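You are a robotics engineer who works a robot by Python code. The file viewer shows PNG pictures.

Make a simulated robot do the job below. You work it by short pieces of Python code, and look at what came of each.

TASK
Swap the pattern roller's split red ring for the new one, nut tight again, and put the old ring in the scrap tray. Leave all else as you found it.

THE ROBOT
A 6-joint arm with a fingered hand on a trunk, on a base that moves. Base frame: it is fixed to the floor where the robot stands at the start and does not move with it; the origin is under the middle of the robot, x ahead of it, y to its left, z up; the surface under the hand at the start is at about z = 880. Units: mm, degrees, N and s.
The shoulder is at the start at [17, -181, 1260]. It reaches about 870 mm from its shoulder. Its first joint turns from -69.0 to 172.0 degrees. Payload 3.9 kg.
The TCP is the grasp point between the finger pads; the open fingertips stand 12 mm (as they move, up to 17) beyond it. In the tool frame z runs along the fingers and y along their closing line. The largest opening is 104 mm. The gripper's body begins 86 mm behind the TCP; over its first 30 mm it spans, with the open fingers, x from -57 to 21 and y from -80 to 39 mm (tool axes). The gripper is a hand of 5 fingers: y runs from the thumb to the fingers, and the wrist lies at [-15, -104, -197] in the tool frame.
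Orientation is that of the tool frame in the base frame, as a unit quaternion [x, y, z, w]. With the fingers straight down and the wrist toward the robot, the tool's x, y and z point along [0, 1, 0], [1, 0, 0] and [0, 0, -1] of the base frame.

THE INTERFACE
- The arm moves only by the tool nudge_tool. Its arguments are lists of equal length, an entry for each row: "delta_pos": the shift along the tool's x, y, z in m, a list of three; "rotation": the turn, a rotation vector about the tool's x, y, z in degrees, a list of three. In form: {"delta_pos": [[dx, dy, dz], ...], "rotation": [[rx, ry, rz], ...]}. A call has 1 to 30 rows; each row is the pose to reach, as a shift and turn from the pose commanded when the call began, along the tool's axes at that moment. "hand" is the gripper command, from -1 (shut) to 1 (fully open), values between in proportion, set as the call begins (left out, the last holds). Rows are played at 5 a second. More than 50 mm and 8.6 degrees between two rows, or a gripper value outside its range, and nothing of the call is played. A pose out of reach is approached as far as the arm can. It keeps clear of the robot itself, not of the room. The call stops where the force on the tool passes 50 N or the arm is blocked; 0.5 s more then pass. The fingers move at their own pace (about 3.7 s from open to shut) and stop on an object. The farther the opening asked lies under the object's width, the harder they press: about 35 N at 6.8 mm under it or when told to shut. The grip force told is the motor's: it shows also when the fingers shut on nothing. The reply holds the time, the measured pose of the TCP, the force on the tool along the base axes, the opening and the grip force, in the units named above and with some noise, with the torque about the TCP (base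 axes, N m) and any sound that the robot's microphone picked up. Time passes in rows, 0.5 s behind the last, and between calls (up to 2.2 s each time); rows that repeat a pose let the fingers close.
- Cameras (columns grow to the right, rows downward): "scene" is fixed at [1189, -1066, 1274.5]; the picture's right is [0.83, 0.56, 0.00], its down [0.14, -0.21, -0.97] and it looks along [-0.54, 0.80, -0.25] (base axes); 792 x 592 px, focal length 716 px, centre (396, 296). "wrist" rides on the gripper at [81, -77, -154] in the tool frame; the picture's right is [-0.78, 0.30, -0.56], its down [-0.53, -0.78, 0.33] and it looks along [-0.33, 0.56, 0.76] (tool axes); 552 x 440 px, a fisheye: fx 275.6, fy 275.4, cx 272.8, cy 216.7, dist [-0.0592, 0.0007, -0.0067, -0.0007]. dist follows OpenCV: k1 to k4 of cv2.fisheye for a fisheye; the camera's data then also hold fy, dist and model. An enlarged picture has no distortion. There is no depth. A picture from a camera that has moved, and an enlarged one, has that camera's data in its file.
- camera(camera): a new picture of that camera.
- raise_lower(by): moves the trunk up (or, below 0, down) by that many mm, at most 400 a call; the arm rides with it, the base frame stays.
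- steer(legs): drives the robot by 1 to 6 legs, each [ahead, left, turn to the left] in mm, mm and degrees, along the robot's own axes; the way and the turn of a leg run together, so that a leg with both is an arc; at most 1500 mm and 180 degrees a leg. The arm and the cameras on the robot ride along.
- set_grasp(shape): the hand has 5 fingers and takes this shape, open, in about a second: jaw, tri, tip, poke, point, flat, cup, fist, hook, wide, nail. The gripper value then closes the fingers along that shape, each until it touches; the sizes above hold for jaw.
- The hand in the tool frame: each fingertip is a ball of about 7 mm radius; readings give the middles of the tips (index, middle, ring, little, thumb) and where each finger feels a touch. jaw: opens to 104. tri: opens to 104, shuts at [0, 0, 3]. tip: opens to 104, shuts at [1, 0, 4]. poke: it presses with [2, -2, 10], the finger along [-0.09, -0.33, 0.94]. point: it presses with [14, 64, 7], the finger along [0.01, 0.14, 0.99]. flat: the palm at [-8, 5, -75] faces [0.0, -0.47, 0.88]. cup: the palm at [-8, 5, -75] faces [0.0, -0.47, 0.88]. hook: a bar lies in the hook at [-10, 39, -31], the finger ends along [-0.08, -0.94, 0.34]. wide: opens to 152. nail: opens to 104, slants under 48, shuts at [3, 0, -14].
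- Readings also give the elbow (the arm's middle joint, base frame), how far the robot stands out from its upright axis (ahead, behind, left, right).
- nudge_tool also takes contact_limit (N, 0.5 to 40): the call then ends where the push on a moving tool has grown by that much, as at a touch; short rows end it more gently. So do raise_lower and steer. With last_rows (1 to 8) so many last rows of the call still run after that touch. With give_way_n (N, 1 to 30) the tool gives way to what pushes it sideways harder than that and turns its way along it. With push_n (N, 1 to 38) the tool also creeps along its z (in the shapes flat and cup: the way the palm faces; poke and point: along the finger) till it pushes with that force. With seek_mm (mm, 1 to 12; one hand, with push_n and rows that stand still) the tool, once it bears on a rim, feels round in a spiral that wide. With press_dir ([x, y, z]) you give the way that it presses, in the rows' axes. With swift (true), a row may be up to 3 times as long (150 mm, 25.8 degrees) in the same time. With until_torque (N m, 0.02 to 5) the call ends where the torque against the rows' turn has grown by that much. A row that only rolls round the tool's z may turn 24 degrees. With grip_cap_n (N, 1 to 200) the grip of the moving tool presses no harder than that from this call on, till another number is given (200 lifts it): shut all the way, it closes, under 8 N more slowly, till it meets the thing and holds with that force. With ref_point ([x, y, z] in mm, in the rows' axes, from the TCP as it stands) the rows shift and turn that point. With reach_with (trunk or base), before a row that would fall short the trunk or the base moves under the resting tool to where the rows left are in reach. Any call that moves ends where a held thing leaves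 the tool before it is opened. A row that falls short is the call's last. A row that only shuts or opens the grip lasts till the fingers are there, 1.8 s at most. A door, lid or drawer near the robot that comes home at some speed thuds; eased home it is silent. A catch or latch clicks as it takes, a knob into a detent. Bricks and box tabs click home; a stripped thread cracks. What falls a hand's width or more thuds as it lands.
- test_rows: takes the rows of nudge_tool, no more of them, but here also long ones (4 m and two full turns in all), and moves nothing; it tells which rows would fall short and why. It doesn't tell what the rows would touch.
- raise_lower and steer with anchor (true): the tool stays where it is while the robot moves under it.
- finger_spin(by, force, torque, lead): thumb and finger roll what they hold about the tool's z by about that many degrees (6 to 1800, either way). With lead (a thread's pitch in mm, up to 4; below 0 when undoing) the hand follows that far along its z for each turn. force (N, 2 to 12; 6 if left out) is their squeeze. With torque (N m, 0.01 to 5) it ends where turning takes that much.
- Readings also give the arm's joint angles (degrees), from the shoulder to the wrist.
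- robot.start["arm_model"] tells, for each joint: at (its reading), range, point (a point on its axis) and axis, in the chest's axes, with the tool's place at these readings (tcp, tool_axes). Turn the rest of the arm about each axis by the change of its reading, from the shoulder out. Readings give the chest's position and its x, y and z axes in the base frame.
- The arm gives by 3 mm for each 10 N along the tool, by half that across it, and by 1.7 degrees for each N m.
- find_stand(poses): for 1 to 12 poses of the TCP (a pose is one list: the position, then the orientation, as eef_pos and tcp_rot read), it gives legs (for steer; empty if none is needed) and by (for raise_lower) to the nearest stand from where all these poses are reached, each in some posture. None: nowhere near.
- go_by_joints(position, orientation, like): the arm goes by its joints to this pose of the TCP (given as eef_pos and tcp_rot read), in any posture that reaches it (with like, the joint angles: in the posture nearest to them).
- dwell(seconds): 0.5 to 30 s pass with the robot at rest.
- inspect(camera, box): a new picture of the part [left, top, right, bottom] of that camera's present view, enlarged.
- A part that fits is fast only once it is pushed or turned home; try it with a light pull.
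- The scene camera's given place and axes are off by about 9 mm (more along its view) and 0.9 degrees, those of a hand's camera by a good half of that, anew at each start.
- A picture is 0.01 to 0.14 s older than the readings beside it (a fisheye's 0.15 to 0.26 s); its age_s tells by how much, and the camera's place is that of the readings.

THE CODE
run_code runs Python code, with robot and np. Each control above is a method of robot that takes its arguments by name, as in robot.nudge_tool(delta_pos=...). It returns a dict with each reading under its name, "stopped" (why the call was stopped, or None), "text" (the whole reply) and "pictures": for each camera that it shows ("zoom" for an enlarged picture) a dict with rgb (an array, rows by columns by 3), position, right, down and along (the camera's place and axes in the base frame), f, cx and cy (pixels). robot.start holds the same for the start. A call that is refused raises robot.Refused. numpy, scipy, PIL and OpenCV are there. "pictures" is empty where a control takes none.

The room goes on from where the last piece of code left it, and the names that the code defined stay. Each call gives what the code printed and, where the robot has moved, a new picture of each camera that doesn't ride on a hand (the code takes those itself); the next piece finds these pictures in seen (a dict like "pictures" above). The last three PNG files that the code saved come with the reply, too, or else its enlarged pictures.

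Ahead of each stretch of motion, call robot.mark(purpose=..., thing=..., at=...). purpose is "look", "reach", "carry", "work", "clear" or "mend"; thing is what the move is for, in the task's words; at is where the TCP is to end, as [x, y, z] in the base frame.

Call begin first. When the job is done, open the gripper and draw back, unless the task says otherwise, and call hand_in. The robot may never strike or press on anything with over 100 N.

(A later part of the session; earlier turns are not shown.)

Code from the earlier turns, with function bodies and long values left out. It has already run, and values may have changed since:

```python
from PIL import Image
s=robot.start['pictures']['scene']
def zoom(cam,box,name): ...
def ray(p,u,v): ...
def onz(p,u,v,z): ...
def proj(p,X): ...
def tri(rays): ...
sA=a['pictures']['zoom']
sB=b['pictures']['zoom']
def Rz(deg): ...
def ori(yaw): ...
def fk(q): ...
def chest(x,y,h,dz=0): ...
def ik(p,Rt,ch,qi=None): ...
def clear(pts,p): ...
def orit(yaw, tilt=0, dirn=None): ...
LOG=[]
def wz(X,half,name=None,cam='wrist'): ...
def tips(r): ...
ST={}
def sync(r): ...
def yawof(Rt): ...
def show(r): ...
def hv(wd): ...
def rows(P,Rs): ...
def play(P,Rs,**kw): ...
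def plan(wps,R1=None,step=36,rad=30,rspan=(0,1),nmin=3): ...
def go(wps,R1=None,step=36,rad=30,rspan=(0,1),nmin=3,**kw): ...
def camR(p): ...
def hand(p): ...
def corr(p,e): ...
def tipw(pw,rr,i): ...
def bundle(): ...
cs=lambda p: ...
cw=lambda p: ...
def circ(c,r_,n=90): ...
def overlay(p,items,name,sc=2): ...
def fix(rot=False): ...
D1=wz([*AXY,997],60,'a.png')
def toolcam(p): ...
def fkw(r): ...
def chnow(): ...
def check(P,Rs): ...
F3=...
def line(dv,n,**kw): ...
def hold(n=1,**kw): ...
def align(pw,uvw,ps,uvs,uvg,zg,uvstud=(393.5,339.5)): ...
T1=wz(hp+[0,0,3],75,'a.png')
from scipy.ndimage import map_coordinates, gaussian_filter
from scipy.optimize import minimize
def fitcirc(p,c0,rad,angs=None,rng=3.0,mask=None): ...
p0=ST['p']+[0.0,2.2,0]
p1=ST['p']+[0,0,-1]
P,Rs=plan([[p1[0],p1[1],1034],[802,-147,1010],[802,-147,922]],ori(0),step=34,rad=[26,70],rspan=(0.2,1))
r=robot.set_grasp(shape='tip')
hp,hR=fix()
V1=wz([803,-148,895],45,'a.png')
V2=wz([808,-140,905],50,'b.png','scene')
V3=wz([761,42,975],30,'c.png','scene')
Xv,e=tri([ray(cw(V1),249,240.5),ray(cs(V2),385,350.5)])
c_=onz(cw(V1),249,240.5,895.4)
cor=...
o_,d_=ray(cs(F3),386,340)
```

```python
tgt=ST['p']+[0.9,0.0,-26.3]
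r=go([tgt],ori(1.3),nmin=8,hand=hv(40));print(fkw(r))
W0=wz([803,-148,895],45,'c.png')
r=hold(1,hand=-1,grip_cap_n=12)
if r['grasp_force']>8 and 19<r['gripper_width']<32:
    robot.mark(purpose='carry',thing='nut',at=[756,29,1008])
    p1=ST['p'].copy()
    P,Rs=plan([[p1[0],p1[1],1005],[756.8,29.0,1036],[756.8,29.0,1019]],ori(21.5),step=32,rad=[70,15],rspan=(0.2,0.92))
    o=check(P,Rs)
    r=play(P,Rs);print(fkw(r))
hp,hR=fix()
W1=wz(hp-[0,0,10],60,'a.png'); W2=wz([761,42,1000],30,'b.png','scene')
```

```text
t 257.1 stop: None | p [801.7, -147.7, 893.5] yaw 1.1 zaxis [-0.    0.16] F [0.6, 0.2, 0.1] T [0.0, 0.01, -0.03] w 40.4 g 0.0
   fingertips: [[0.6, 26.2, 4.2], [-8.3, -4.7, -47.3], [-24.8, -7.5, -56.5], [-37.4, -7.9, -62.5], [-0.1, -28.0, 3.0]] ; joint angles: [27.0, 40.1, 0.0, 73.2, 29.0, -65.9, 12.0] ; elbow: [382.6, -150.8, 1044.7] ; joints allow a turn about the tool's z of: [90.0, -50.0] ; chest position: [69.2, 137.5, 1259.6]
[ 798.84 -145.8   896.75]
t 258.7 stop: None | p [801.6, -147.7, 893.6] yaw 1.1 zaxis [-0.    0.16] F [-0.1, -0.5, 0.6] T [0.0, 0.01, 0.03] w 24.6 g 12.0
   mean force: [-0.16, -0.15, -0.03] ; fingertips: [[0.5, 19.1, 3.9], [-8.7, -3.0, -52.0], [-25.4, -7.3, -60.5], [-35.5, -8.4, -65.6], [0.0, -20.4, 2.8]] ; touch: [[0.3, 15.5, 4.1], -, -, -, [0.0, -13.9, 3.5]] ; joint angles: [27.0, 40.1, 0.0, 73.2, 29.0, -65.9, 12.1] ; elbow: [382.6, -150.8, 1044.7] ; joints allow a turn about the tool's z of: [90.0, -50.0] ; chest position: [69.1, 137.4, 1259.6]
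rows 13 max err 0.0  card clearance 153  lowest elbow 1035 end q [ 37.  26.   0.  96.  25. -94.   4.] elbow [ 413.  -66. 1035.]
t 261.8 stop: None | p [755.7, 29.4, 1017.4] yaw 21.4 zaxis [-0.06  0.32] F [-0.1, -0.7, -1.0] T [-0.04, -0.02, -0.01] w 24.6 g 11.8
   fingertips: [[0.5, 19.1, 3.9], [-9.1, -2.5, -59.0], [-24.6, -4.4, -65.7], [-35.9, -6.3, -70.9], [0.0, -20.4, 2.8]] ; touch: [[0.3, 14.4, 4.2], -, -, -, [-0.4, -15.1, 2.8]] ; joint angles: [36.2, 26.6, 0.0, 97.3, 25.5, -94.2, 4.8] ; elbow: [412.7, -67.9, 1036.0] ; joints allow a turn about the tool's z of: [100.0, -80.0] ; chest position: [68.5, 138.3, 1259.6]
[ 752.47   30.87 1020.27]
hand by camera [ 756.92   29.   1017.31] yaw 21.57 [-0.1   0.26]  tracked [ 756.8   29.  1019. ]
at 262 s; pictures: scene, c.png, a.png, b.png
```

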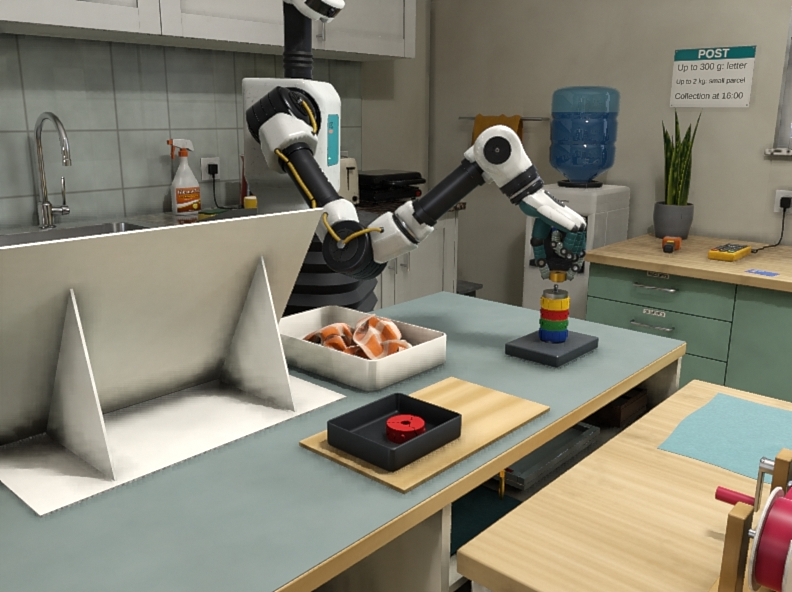

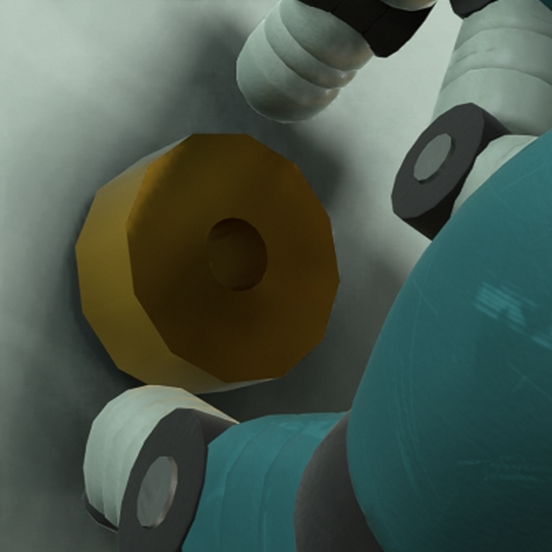

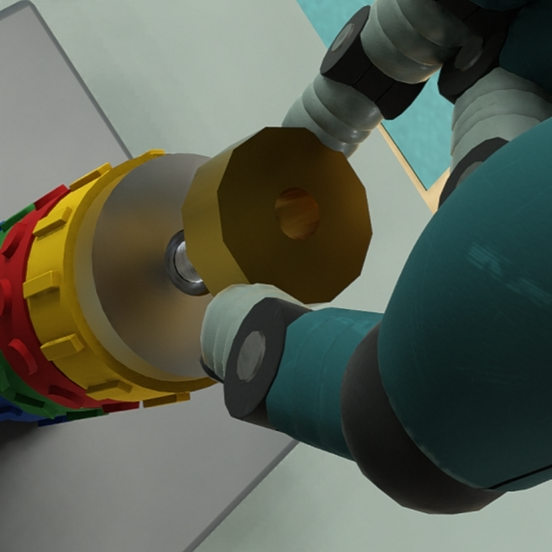

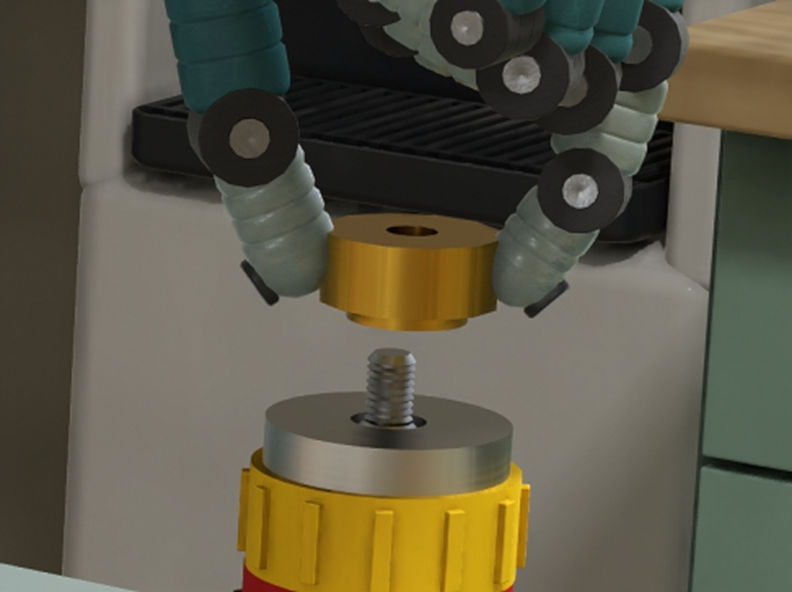

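```python
cwsh=fitcirc(cw(W1),[756.3,29.3,985.8],21,mask=lambda u,v:u<180);print(cwsh)
cb_=fitcirc(cw(W1),cwsh,6.4,mask=lambda u,v:(u<183)|((v>280)&(u<205)),rng=1.0);print(cb_)
for c_ in (cwsh,cb_): print(align(W1,(297,213),W2,(412.5,230.5),proj(cw(W1),c_)[0],985.8,(392,353.5)))
Xh,e=tri([ray(cw(W1),297,213),ray(cs(W2),412.5,230.5)])
print(onz(toolcam(W1),297,213,-1.3))
overlay(cw(W1),[circ(cwsh,21),circ(cb_,6.4),circ(Xh,15),circ(Xh,4.3),circ(Xh-[0,0,12],15)],'a.png')
overlay(cs(W2),[circ(Xh,15),circ(Xh-[0,0,12],15),circ(Xh-[0,0,15],10)],'b.png')
```

```text
[756.64  28.94 985.8 ]
[758.13  27.94 985.8 ]
hole [ 758.23   30.22 1018.63] 0.019613007617980276 axis by wrist [756.64  28.94 985.8 ] wrist offset [-1.61 -1.29] lat -1.97 scene lat -2.01 dz 21.6
[-1.64 -1.3  -0.  ]
hole [ 758.23   30.22 1018.63] 0.019613007617980276 axis by wrist [758.13  27.94 985.8 ] wrist offset [-0.13 -2.29] lat -0.96 scene lat -2.01 dz 21.6
[-0.81 -2.56 -0.  ]
[ 0.65  1.7  -1.3 ]
at 262 s; pictures: a.png, b.png
```

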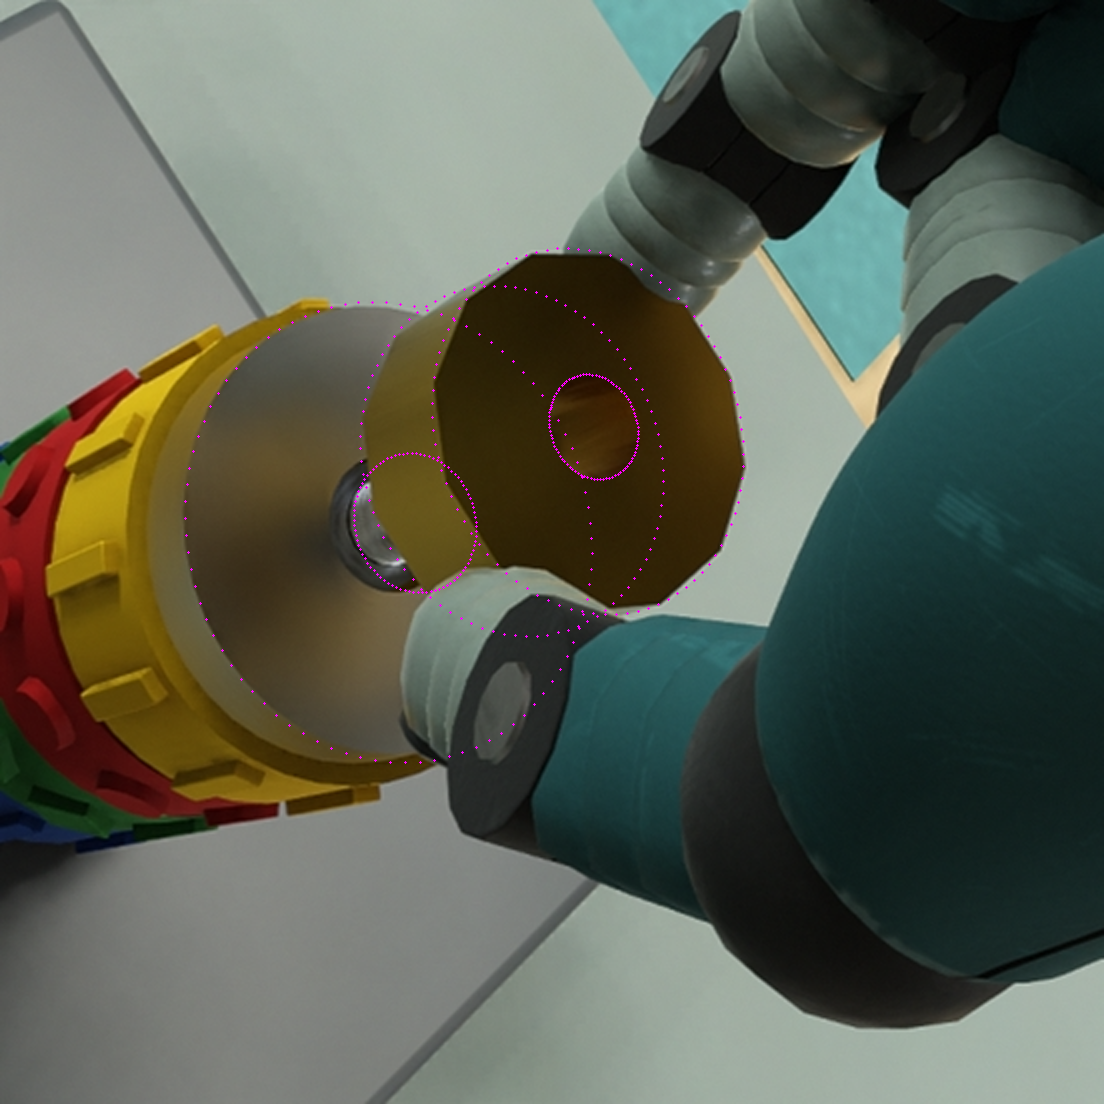

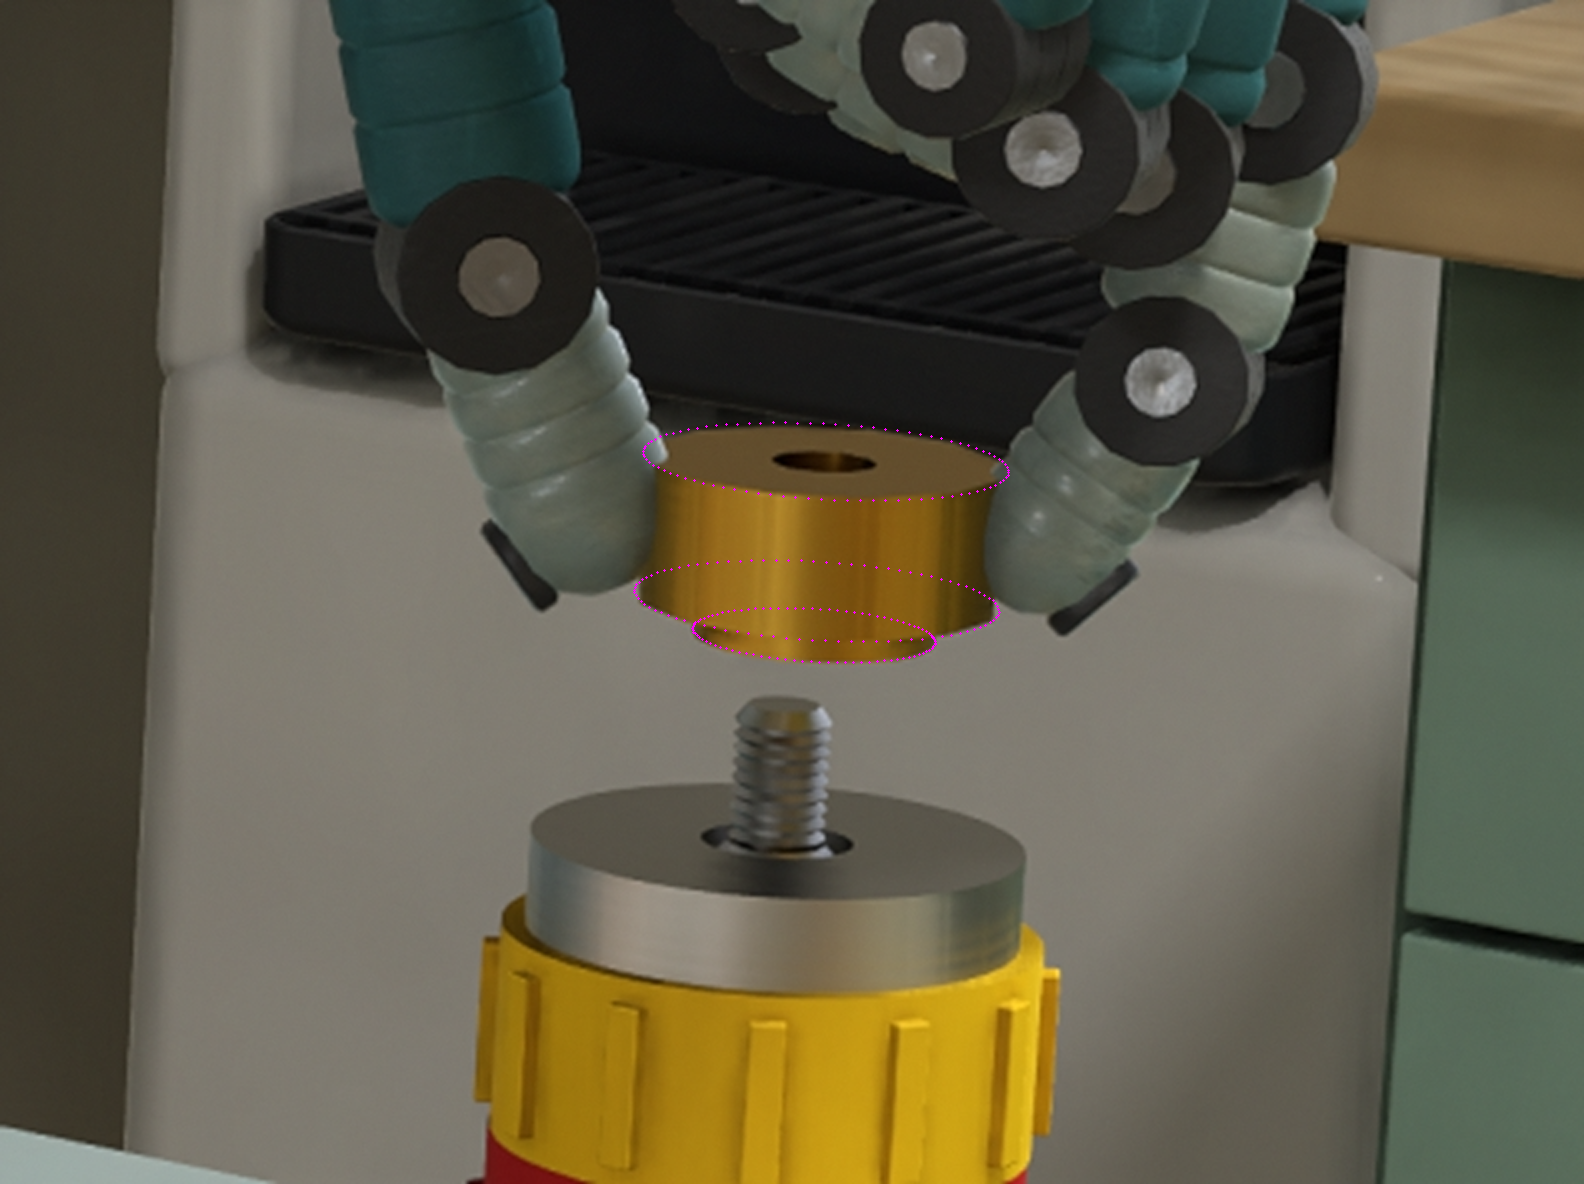

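```python
p0=ST['p']+[-1.85,-1.5,0];keep=p0.copy()
P=[p0-[0,0,z] for z in [1,3,5,7,9,11,13,15]]
r=play(P,[ST['R']]*len(P),contact_limit=3.5);print(fkw(r))
hp,hR=fix()
X1=wz(hp-[0,0,8],60,'a.png'); X2=wz([761,42,1000],30,'b.png','scene')
```

```text
t 264.0 stop: stopped in row 8: the force on the tool changed by as much as was asked; the commanded pose now lies on the row's line, as far along as the tool got | p [753.2, 27.5, 1005.0] yaw 21.4 zaxis [-0.06  0.32] F [1.3, 1.2, -2.6] T [0.02, -0.03, 0.0] w 25.7 g 12.0
   fingertips: [[-0.3, 20.0, 4.1], [-9.1, -2.5, -59.0], [-24.6, -4.4, -65.7], [-35.9, -6.3, -70.9], [0.2, -19.2, 2.9]] ; touch: [[0.0, 14.4, 3.8], -, -, -, [-0.5, -14.7, 2.8]] ; joint angles: [34.1, 26.8, 0.0, 97.9, 25.7, -92.7, 5.2] ; elbow: [402.0, -72.2, 1026.2] ; joints allow a turn about the tool's z of: [100.0, -80.0] ; chest position: [69.0, 138.8, 1259.6] ; stopped in row 8: the force on the tool changed by as much as was asked; the commanded pose now lies on the row's line, as far along as the tool got
[ 749.09   30.59 1006.83]
hand by camera [ 752.97   27.35 1004.82] yaw 21.41 [-0.07  0.32]  tracked [ 753.2   27.5 1005. ]
at 264 s; pictures: scene, a.png, b.png
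```

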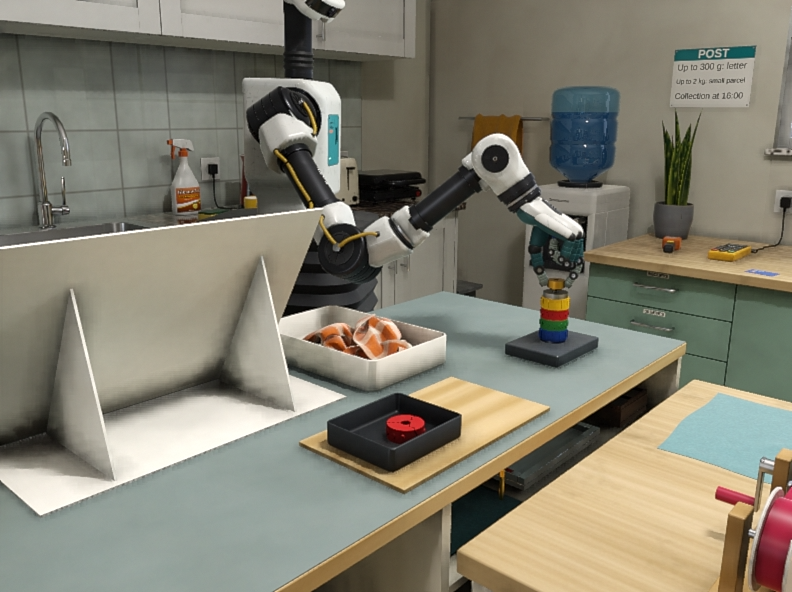

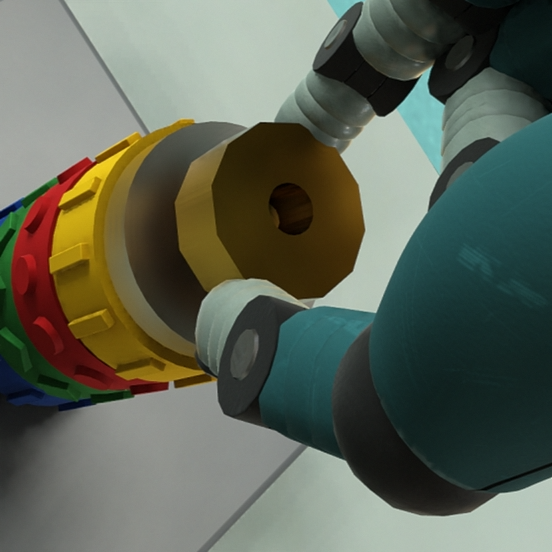

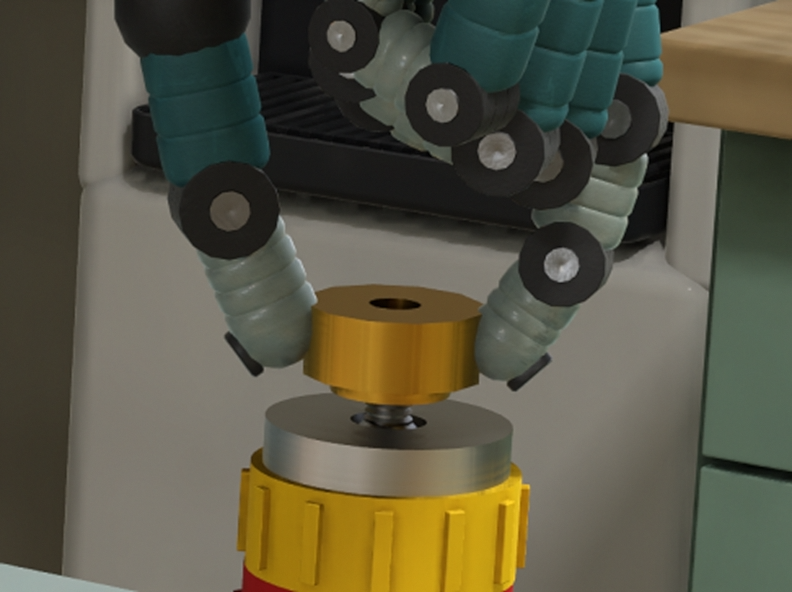

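```python
robot.mark(purpose='work',thing='nut',at=[755,29,1000])
r=robot.finger_spin(by=1800,force=8,lead=1.25,torque=0.12);LOG.append(r);show(r);print(fkw(r))
hp,hR=fix()
X1=wz(hp-[0,0,8],60,'a.png'); X2=wz([761,42,1000],30,'b.png','scene')
```

```text
t 348.7 stop: None | p [737.2, 42.4, 998.3] yaw 25.3 zaxis [0.14 0.86] F [0.0, 0.1, 0.3] T [0.01, 0.02, -0.01] w 58.2 g 0.1
   mean force: [-0.11, 0.31, 0.12] ; fingertips: [[0.3, 36.0, 3.6], [-9.1, -4.6, -46.8], [-25.1, -7.1, -54.7], [-36.1, -8.1, -62.6], [0.5, -36.6, 2.7]] ; joint angles: [31.9, 26.1, 0.0, 101.0, 27.5, -92.8, 3.8] ; elbow: [395.8, -72.0, 1017.5] ; chest position: [68.2, 138.6, 1259.6] ; fingers rolled: 1326.0 ; strokes: 30
[ 734.2    45.13 1000.71]
hand by camera [738.15  43.09 999.13] yaw 25.41 [0.05 0.82]  tracked [ 753.2   27.5 1005. ]
at 349 s; pictures: scene, a.png, b.png
```

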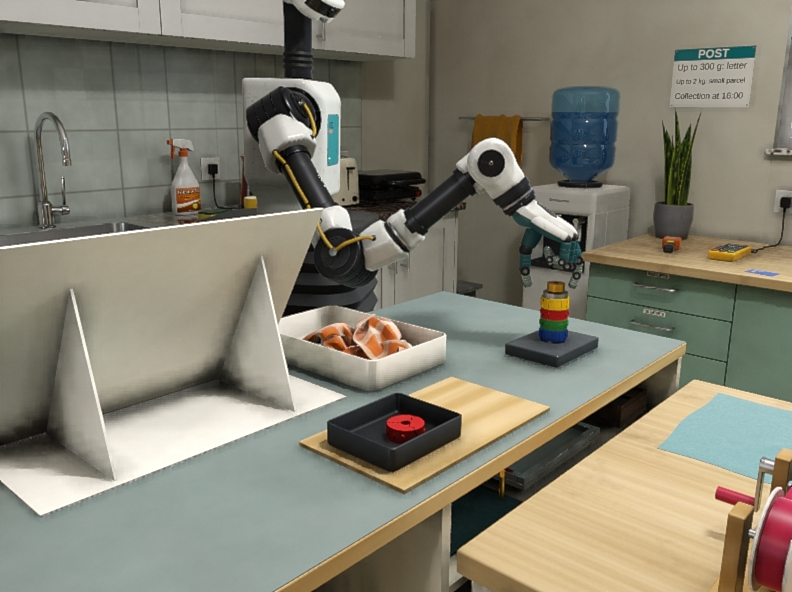

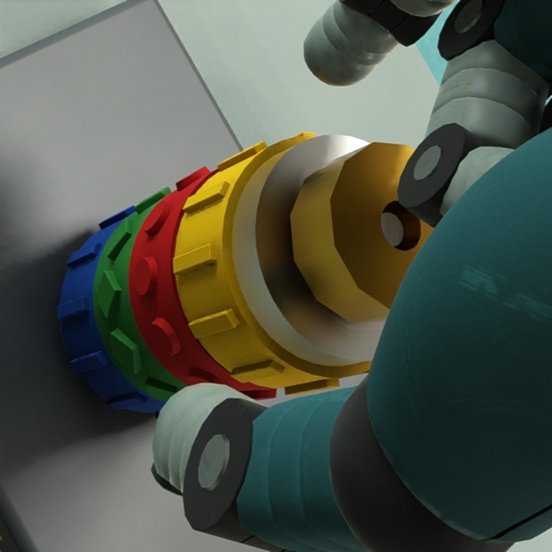

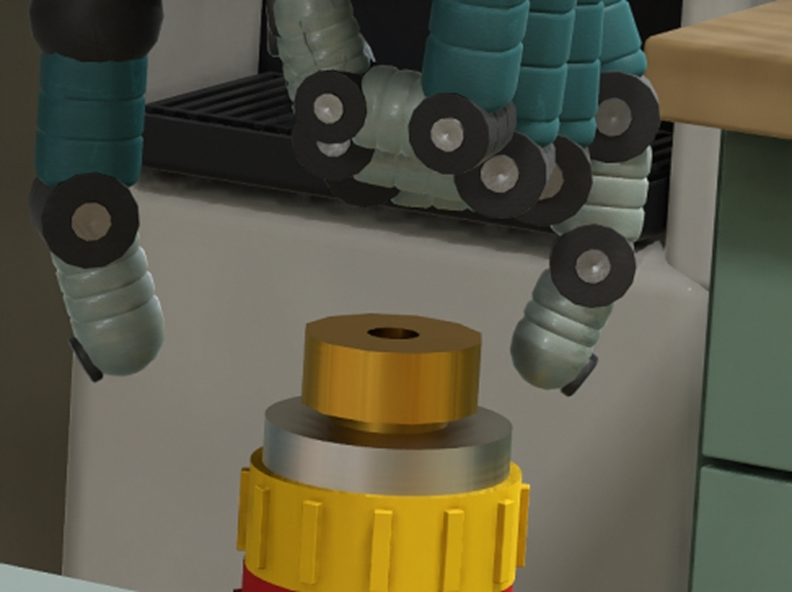

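```python
print(r['text'])
Y1=zoom('scene',[525,272,585,332],'a.png')
Y2=zoom('scene',[490,265,620,375],'b.png')
dif=np.abs(Y2['rgb'].astype(int)-sA['rgb'].astype(int)).clip(0,85)*3
Image.fromarray(dif.astype(np.uint8)).save('c.png')
c_=onz(cw(X1),401,226,1001);print(c_,onz(toolcam(X1),401,226,-2.3))
print([ (round(np.hypot(*(onz(cw(X1),*uv,1001)-c_)[:2]),1), round(np.degrees(np.arctan2(*(onz(cw(X1),*uv,1001)-c_)[1::-1]))%30)) for uv in [(372,143),(342,162),(325,200),(329,246),(350,285)]])
```

```text
clock: 348.7
eef_pos: [737.2, 42.4, 998.3]
tcp_rot: [0.535, 0.845, 0.007, -0.003]
wrist_force: [0.0, 0.1, 0.3]
mean force: [-0.11, 0.31, 0.12]
wrist_torque: [0.01, 0.02, -0.01]
gripper_width: 58.2
grasp_force: 0.1
shape: tip
fingertips: [[0.3, 36.0, 3.6], [-9.1, -4.6, -46.8], [-25.1, -7.1, -54.7], [-36.1, -8.1, -62.6], [0.5, -36.6, 2.7]]
joint angles: [31.9, 26.1, 0.0, 101.0, 27.5, -92.8, 3.8]
elbow: [395.8, -72.0, 1017.5]
trunk travel left (down, up): [-364.0, 93.0]
robot x, y, heading: [87.5, 148.7, 23.5]
stands out: [609.0, 303.0, 295.0, 421.0]
chest position: [68.2, 138.6, 1259.6]
chest axes: [[0.9167, 0.3987, -0.0256], [-0.3987, 0.9171, 0.003], [0.0247, 0.0075, 0.9997]]
fingers rolled: 1326.0
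strokes: 30
[ 756.55   29.2  1001.  ] [-20.27  10.53  -2.3 ]
[(np.float64(15.1), 8), (np.float64(15.4), 8), (np.float64(15.9), 8), (np.float64(16.1), 6), (np.float64(15.8), 2)]
at 349 s; pictures: a.png, b.png, c.png
```

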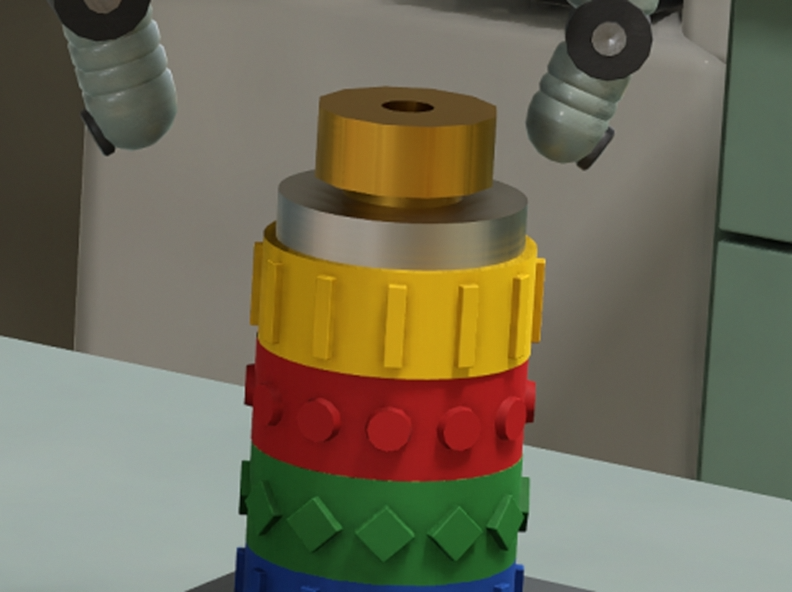

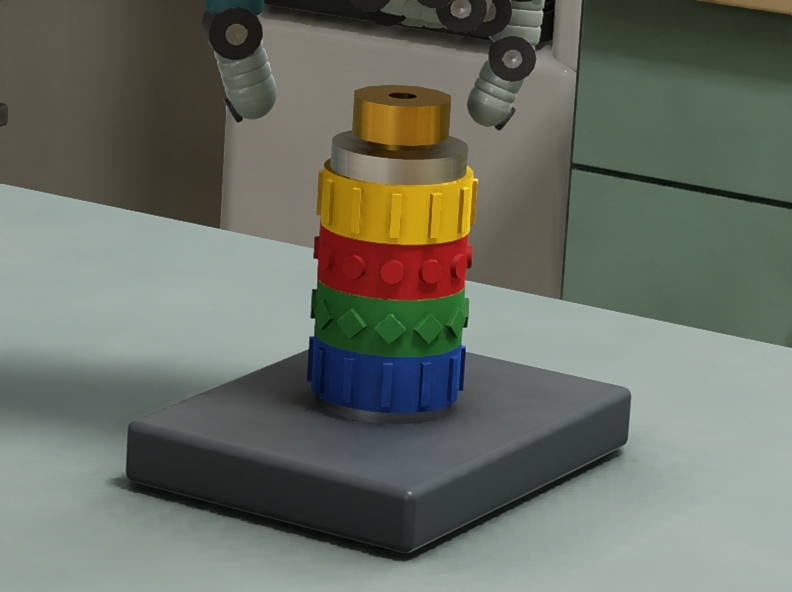

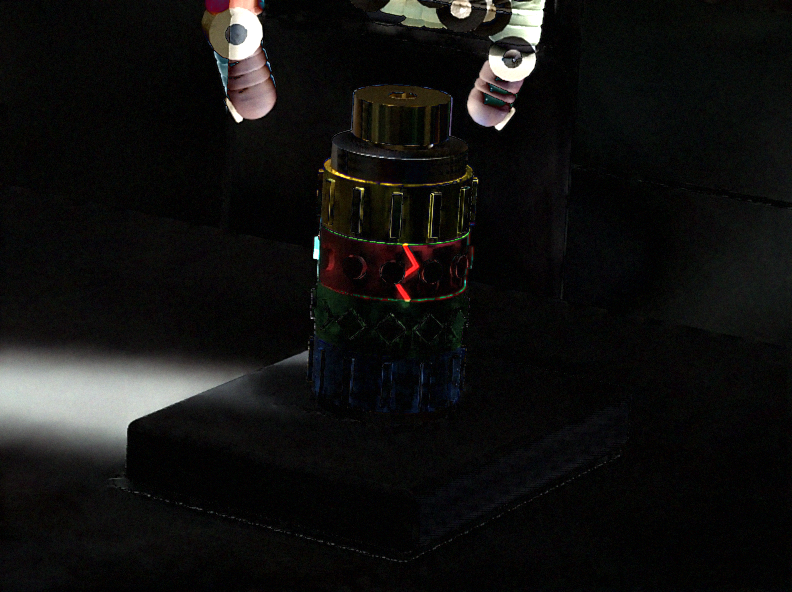

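```python
c0_=onz(cw(D1),265,242,1001)
print('first corners',[round(np.degrees(np.arctan2(*(onz(cw(D1),*uv,1001)-c0_)[1::-1]))%30) for uv in [(265,153),(303,170),(331,207),(340,252),(331,296),(305,328),(268,337),(228,320),(197,281),(184,233),(196,187)]])
sync(r);ST['p']=np.array([738.15,43.09,998.8]);ST['R']=hand(X1)[1]
robot.mark(purpose='reach',thing='nut',at=[756,29,1000])
r=go([[755.7,28.9,1000.3]],ori(23),nmin=4,hand=hv(46));print(fkw(r))
hp,hR=fix()
Z1=wz(hp-[0,0,3],60,'a.png'); Z2=wz([761,42,1000],30,'b.png','scene')
```

```text
first corners [22, 22, 22, 22, 22, 22, 24, 24, 23, 23, 23]
t 350.7 stop: None | p [754.5, 29.0, 999.6] yaw 22.8 zaxis [-0.06 -0.1 ] F [0.6, 0.8, 0.9] T [-0.02, 0.02, 0.0] w 45.4 g 0.0
   fingertips: [[0.2, 29.9, 4.4], [-9.1, -4.6, -46.8], [-25.1, -7.1, -54.7], [-37.2, -7.7, -61.9], [0.1, -29.5, 2.8]] ; joint angles: [34.3, 26.4, 0.0, 96.7, 25.7, -92.0, 3.3] ; elbow: [404.4, -69.8, 1023.8] ; joints allow a turn about the tool's z of: [110.0, -90.0] ; chest position: [68.4, 138.6, 1259.6]
[ 751.25   31.4  1001.97]
hand by camera [755.1   29.81 997.29] yaw 22.79 [-0.17 -0.13]  tracked [ 755.7   28.9 1000.3]
at 351 s; pictures: scene, a.png, b.png
```

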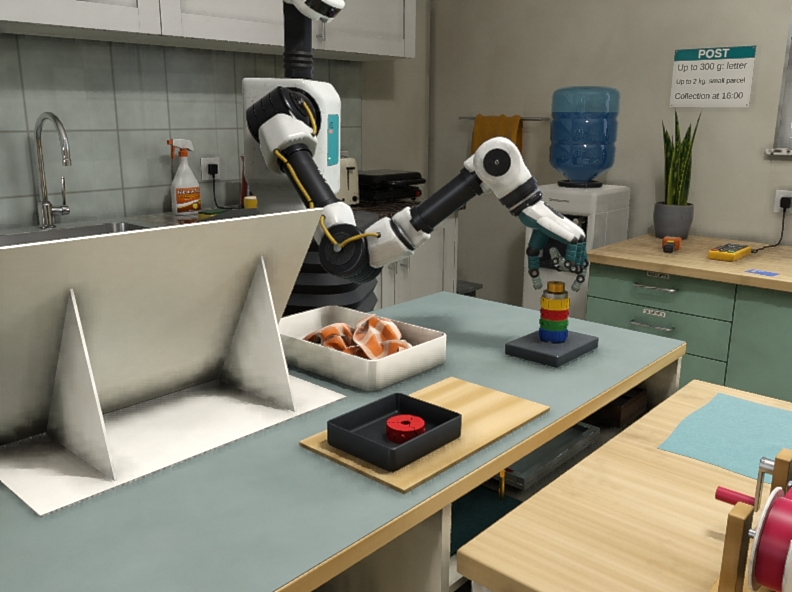

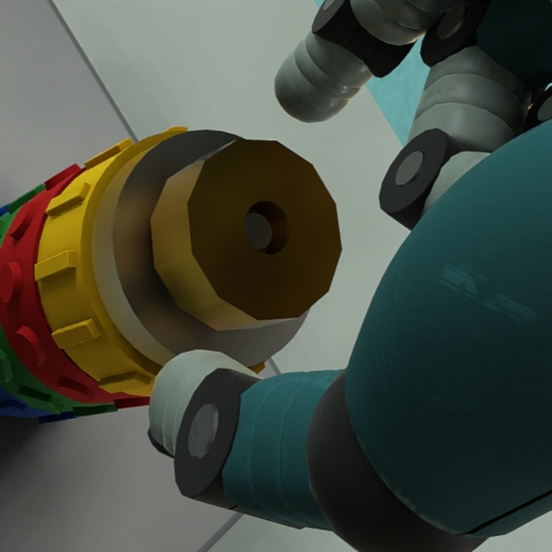

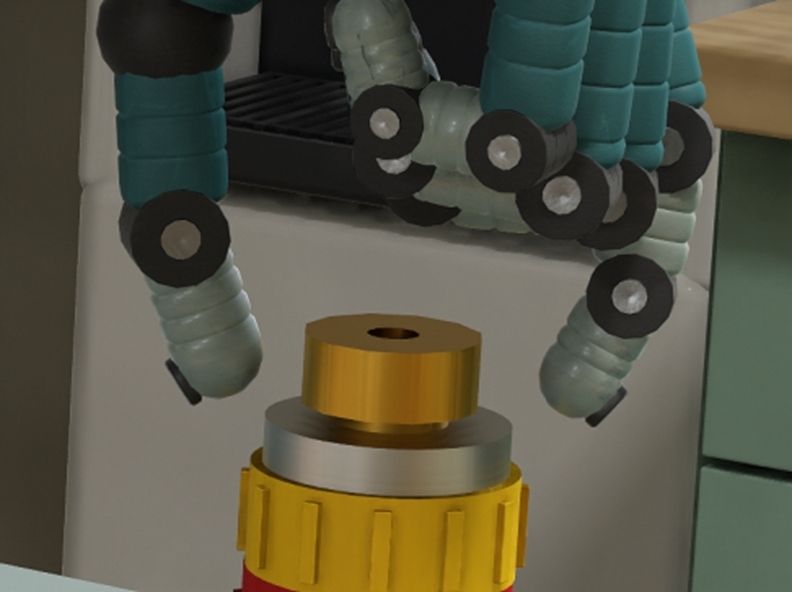

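```python
print(onz(toolcam(Z1),267,228,-2.5))
robot.mark(purpose='work',thing='nut',at=[756,29,1000])
r=hold(1,hand=-1,grip_cap_n=30)
def turn(deg,n,**kw):
    y0=yawof(ST['R']);p=ST['p'].copy()
    r=play([p]*n,[Rz(-deg*(i+1)/n)*ST['R'] for i in range(n)],**kw);ST['p']=p;return r
def nutang(p):
    c=onz(cw(p),*proj(cw(p),[756.5,29.3,1001])[0],1001)
    im=gaussian_filter(p['rgb'].astype(float),(0.8,0.8,0));pc=cw(p)
    def sc(x):
        an=np.radians(x[2]+30*np.arange(13));V=np.c_[np.cos(an),np.sin(an),0*an]
        E=np.vstack([np.linspace(V[i],V[i+1],10) for i in range(12)]);v=[]
        for rr in (14.75,15.25):
            uv=proj(pc,c+[x[0],x[1],0]+E*rr*x[3]);v.append(np.stack([map_coordinates(im[...,k],[uv[:,1]-.5,uv[:,0]-.5],order=1,mode='nearest') for k in range(3)],1))
        return -np.mean(np.sqrt(np.linalg.norm(v[0]-v[1],axis=1)))
    g=min((sc((a_,b_,t_,1)),a_,b_,t_) for a_ in np.arange(-3,3.1,.4) for b_ in np.arange(-3,3.1,.4) for t_ in range(0,30,3))
    x=minimize(sc,[*g[1:],1],method='Nelder-Mead').x;return x
print('before',nutang(Z1))
if r['grasp_force']>20:
    r=turn(72,24,until_torque=0.25)
hp,hR=fix()
Z3=wz(hp-[0,0,3],60,'a.png'); Z4=zoom('scene',[490,265,620,375],'b.png')
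print('after',nutang(Z3))
```

```text
[ 0.88 -0.44 -2.5 ]
t 352.6 stop: None | p [754.4, 28.7, 999.4] yaw 22.8 zaxis [-0.06 -0.1 ] F [-1.4, -0.2, -0.5] T [0.01, 0.0, -0.04] w 21.9 g 30.5
   mean force: [-0.3, 0.2, 0.21] ; fingertips: [[1.2, 17.8, 3.4], [-8.6, -3.9, -52.5], [-24.6, -6.9, -59.9], [-36.9, -7.1, -66.2], [-0.4, -19.9, 3.5]] ; touch: [[1.4, 14.5, 3.1], -, -, -, [-0.1, -15.6, 2.5]] ; joint angles: [34.2, 26.4, 0.0, 96.7, 25.7, -92.0, 3.3] ; elbow: [404.4, -69.8, 1023.8] ; joints allow a turn about the tool's z of: [110.0, -90.0] ; chest position: [68.3, 138.5, 1259.6]
before [-2.76  1.48  6.89  0.98]
t 355.7 stop: stopped in row 8: the torque grew by the amount asked; the commanded pose is now the measured one | p [754.4, 28.9, 999.4] yaw 2.1 zaxis [-0.25  0.24] F [-2.0, 0.8, 0.3] T [0.01, 0.02, 0.25] w 20.9 g 30.1
   fingertips: [[1.5, 16.6, 3.4], [-8.5, -1.6, -58.6], [-25.4, -5.0, -65.1], [-37.5, -6.1, -70.9], [-1.7, -20.7, 3.2]] ; touch: [[0.6, 13.2, 3.1], -, -, -, [-0.9, -15.1, 2.9]] ; joint angles: [35.0, 19.5, 0.0, 96.1, 7.0, -94.7, 18.4] ; elbow: [400.4, -31.3, 1018.5] ; joints allow a turn about the tool's z of: [90.0, -110.0] ; chest position: [68.1, 138.8, 1259.6] ; stopped in row 8: the torque grew by the amount asked; the commanded pose is now the measured one
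hand by camera [755.78  30.03 998.34] yaw 2.23 [-0.16  0.18]  tracked [ 755.7   28.9 1000.3]
after [-0.39  0.19 28.12  0.99]
at 356 s; pictures: scene, a.png, b.png
```

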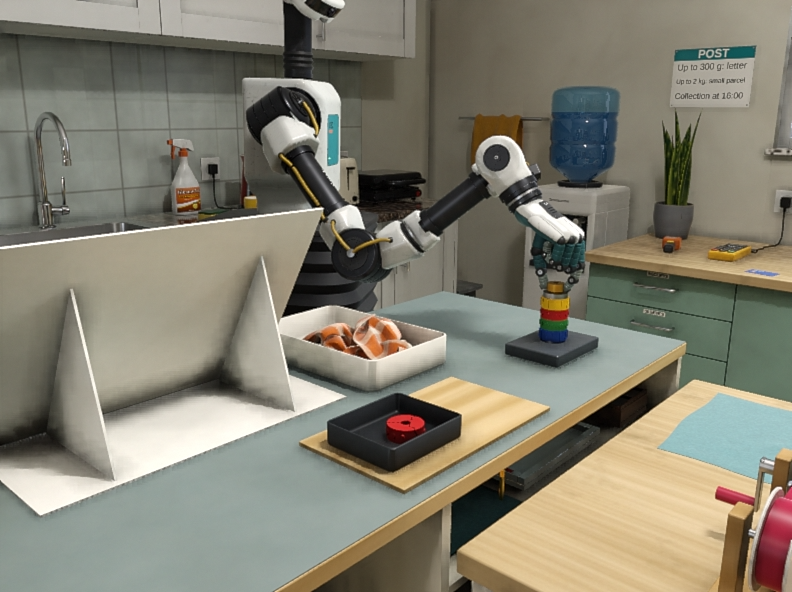

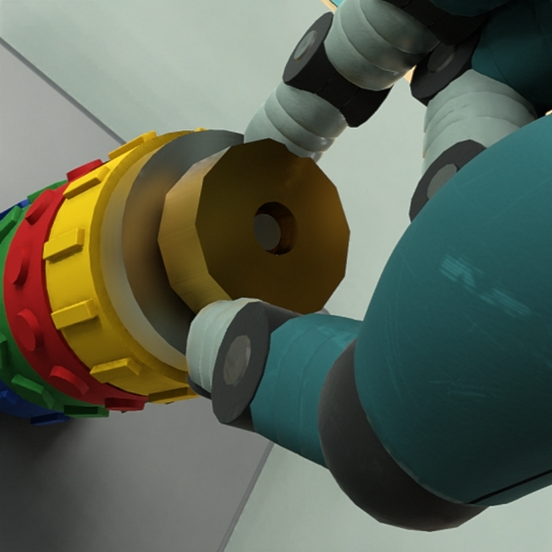

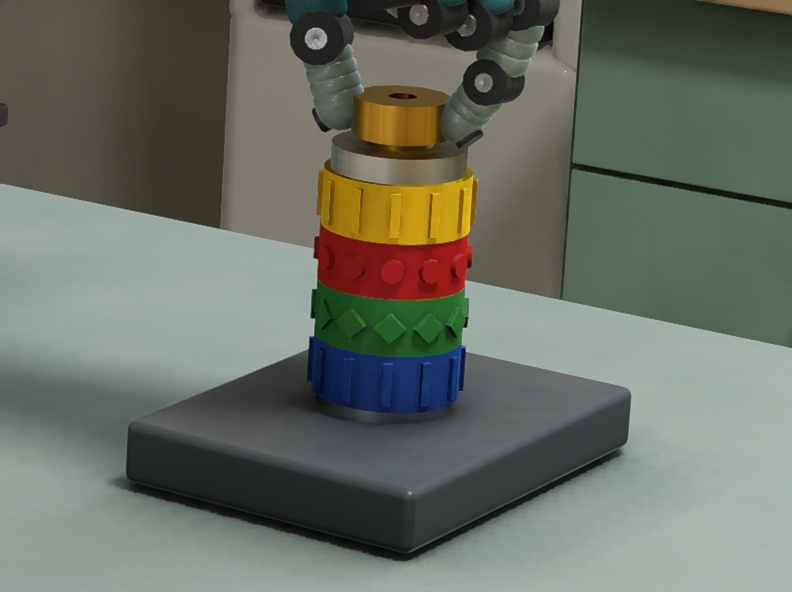

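```python
print('first',nutang(D1))
r=turn(16,8,until_torque=0.15)
hp,hR=fix()
Z5=wz(hp-[0,0,3],60,'a.png'); Z6=zoom('scene',[490,265,620,375],'b.png')
print('after',nutang(Z5))
```

```text
first [-1.88  0.42 22.41  0.99]
t 358.5 stop: stopped in row 7: the torque grew by the amount asked; the commanded pose is now the measured one | p [754.1, 29.0, 999.1] yaw -8.4 zaxis [-0.24  0.1 ] F [0.8, 0.7, -0.1] T [0.02, 0.0, 0.43] w 20.7 g 30.1
   fingertips: [[-0.2, 16.6, 3.0], [-8.5, -1.6, -58.6], [-25.4, -5.0, -65.1], [-37.5, -6.1, -70.9], [0.4, -20.4, 2.9]] ; touch: [[-0.2, 14.4, 3.1], -, -, -, [0.8, -16.1, 3.3]] ; joint angles: [36.1, 15.8, 0.0, 94.2, -2.8, -96.3, 25.7] ; elbow: [398.9, -10.6, 1013.5] ; joints allow a turn about the tool's z of: [70.0, -120.0] ; chest position: [68.3, 138.8, 1259.6] ; stopped in row 7: the torque grew by the amount asked; the commanded pose is now the measured one
hand by camera [756.4  29.5 998.2] yaw -8.55 [-0.26  0.13]  tracked [ 755.7   28.9 1000.3]
after [ 0.42 -0.62 15.42  1.  ]
at 358 s; pictures: scene, a.png, b.png
```

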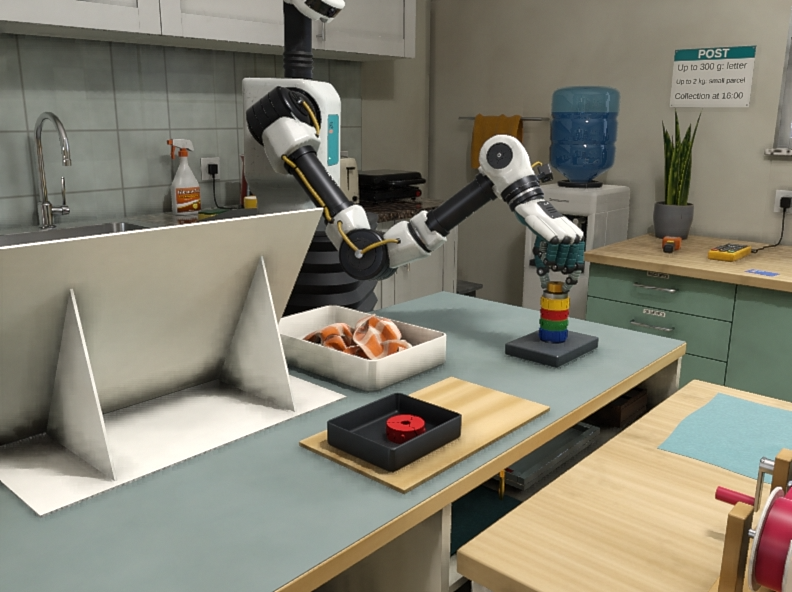

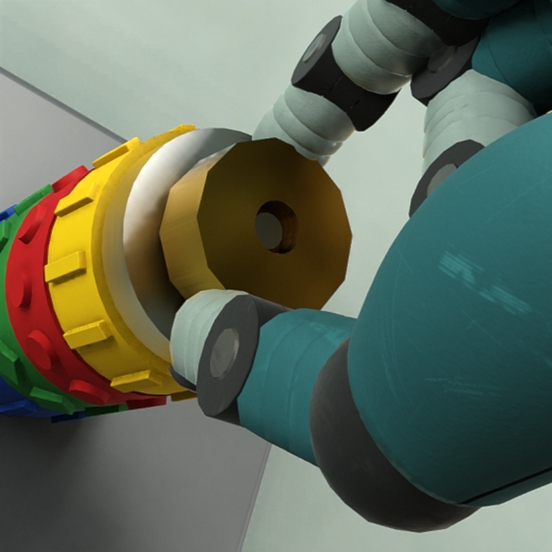

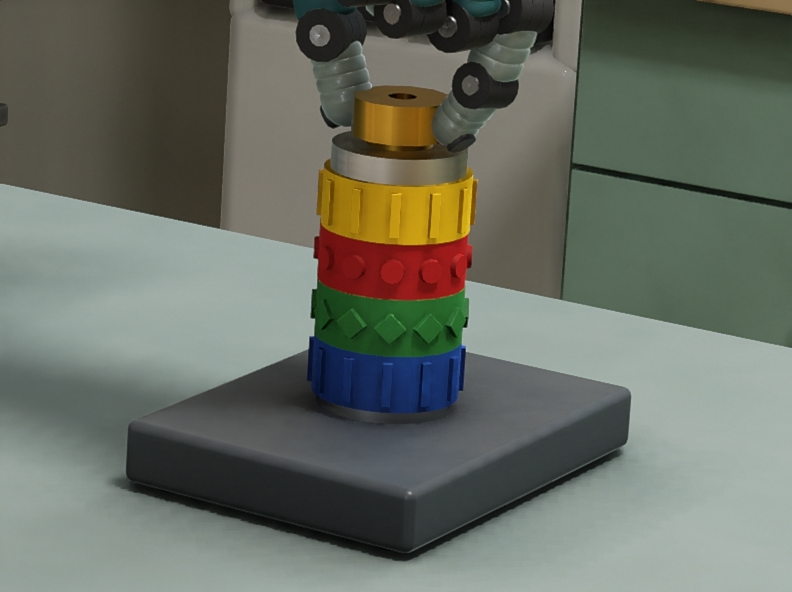

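```python
def shift(a,b,box):
    l,t,r_,b_=box
    ga=gaussian_filter(a['rgb'].astype(float),(1,1,0));gb=gaussian_filter(b['rgb'].astype(float),(1,1,0))
    def ed(g): return np.sqrt((np.gradient(g,axis=0)**2+np.gradient(g,axis=1)**2).sum(2))
    ea,eb=ed(ga),ed(gb);yy,xx=np.mgrid[t:b_,l:r_]
    f=lambda x:-np.corrcoef(ea[t:b_,l:r_].ravel(),map_coordinates(eb,[yy+x[1],xx+x[0]],order=3).ravel())[0,1]
    o=minimize(f,[0.1,0.1],method='Nelder-Mead',options=dict(initial_simplex=[[0,0],[1,0],[0,1]]));return o.x,-o.fun
for nm,im in (('run down',Y2),('0.25',Z4),('0.43',Z6)):
    print(nm,'nut top',shift(sA,im,(378,80,428,104)),'washer/yellow',shift(sA,im,(350,172,440,192)),'stand',shift(sA,im,(380,480,440,570)))
```

```text
run down nut top (array([0.06, 0.28]), np.float64(0.9754119028641139)) washer/yellow (array([-0.62,  0.55]), np.float64(0.9433740281289319)) stand (array([-0.  ,  0.06]), np.float64(0.99377850457338))
0.25 nut top (array([0.11, 0.67]), np.float64(0.9774932829517745)) washer/yellow (array([1.26, 1.07]), np.float64(0.8848038135222497)) stand (array([-0.  ,  0.07]), np.float64(0.9936205570377448))
0.43 nut top (array([-0.01,  0.81]), np.float64(0.9778489449589022)) washer/yellow (array([1.45, 1.19]), np.float64(0.8801390599929646)) stand (array([0.  , 0.06]), np.float64(0.9940149042873007))
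at 358 s; pictures: none, as the robot has not moved
```

```python
robot.mark(purpose='clear',thing='nut',at=[735,20,1130])
r=hold(1,hand=hv(55))
p1=ST['p'].copy()
P,Rs=plan([[p1[0],p1[1],1060],[735,20,1130]],ori(0),step=34,rad=30,rspan=(0.25,1))
check(P,Rs)
r=play(P,Rs,hand=1)
f1=zoom('scene',[490,265,620,375],'a.png');f2=zoom('scene',[290,350,560,500],'b.png')
print(shift(sA,f1,(378,80,428,104)),shift(sA,f1,(380,480,440,570)),'tray',shift(sB,f2,(260,340,340,440)))
sN=robot.camera(camera='scene')['pictures']['scene']
Image.fromarray((np.abs(sN['rgb'].astype(int)-s['rgb'].astype(int)).clip(0,85)*3).astype(np.uint8)).save('c.png')
```

```text
t 360.0 stop: None | p [754.1, 28.9, 999.2] yaw -9.2 zaxis [-0.31  0.19] F [0.3, 0.2, 0.5] T [-0.03, 0.0, 0.01] w 55.6 g 0.0
   mean force: [-0.08, -0.07, 0.05] ; fingertips: [[0.7, 34.7, 4.3], [-8.9, -4.4, -46.6], [-24.4, -6.9, -54.8], [-35.7, -8.2, -62.3], [0.1, -36.7, 3.2]] ; joint angles: [36.2, 15.6, 0.0, 94.0, -3.4, -96.4, 26.2] ; elbow: [399.9, -10.0, 1012.1] ; joints allow a turn about the tool's z of: [70.0, -120.0] ; chest position: [69.3, 139.3, 1260.1]
rows 6 max err 0.0  card clearance 298  lowest elbow 1023 end q [  49.   21.    0.  101.    8. -113.   17.] elbow [ 450.  -19. 1075.]
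t 361.7 stop: None | p [733.5, 21.2, 1131.2] yaw -0.8 zaxis [ 0.08 -0.08] F [0.0, 0.9, -0.1] T [0.0, 0.04, 0.0] w 94.6 g 0.1
   fingertips: [[0.2, 55.5, 3.9], [-8.9, -4.4, -46.6], [-24.4, -6.9, -54.8], [-35.8, -7.8, -61.6], [-0.7, -58.6, 1.7]] ; joint angles: [49.1, 20.0, 0.0, 101.8, 5.5, -114.4, 17.6] ; elbow: [450.1, -16.6, 1073.0] ; joints allow a turn about the tool's z of: [20.0, -80.0] ; chest position: [69.4, 139.2, 1260.1]
(array([0.05, 0.35]), np.float64(0.9876903201529025)) (array([0.01, 0.06]), np.float64(0.9938592302625815)) tray (array([-0.14, -0.1 ]), np.float64(0.9323535523387864))
at 364 s; pictures: scene, a.png, b.png, c.png
```

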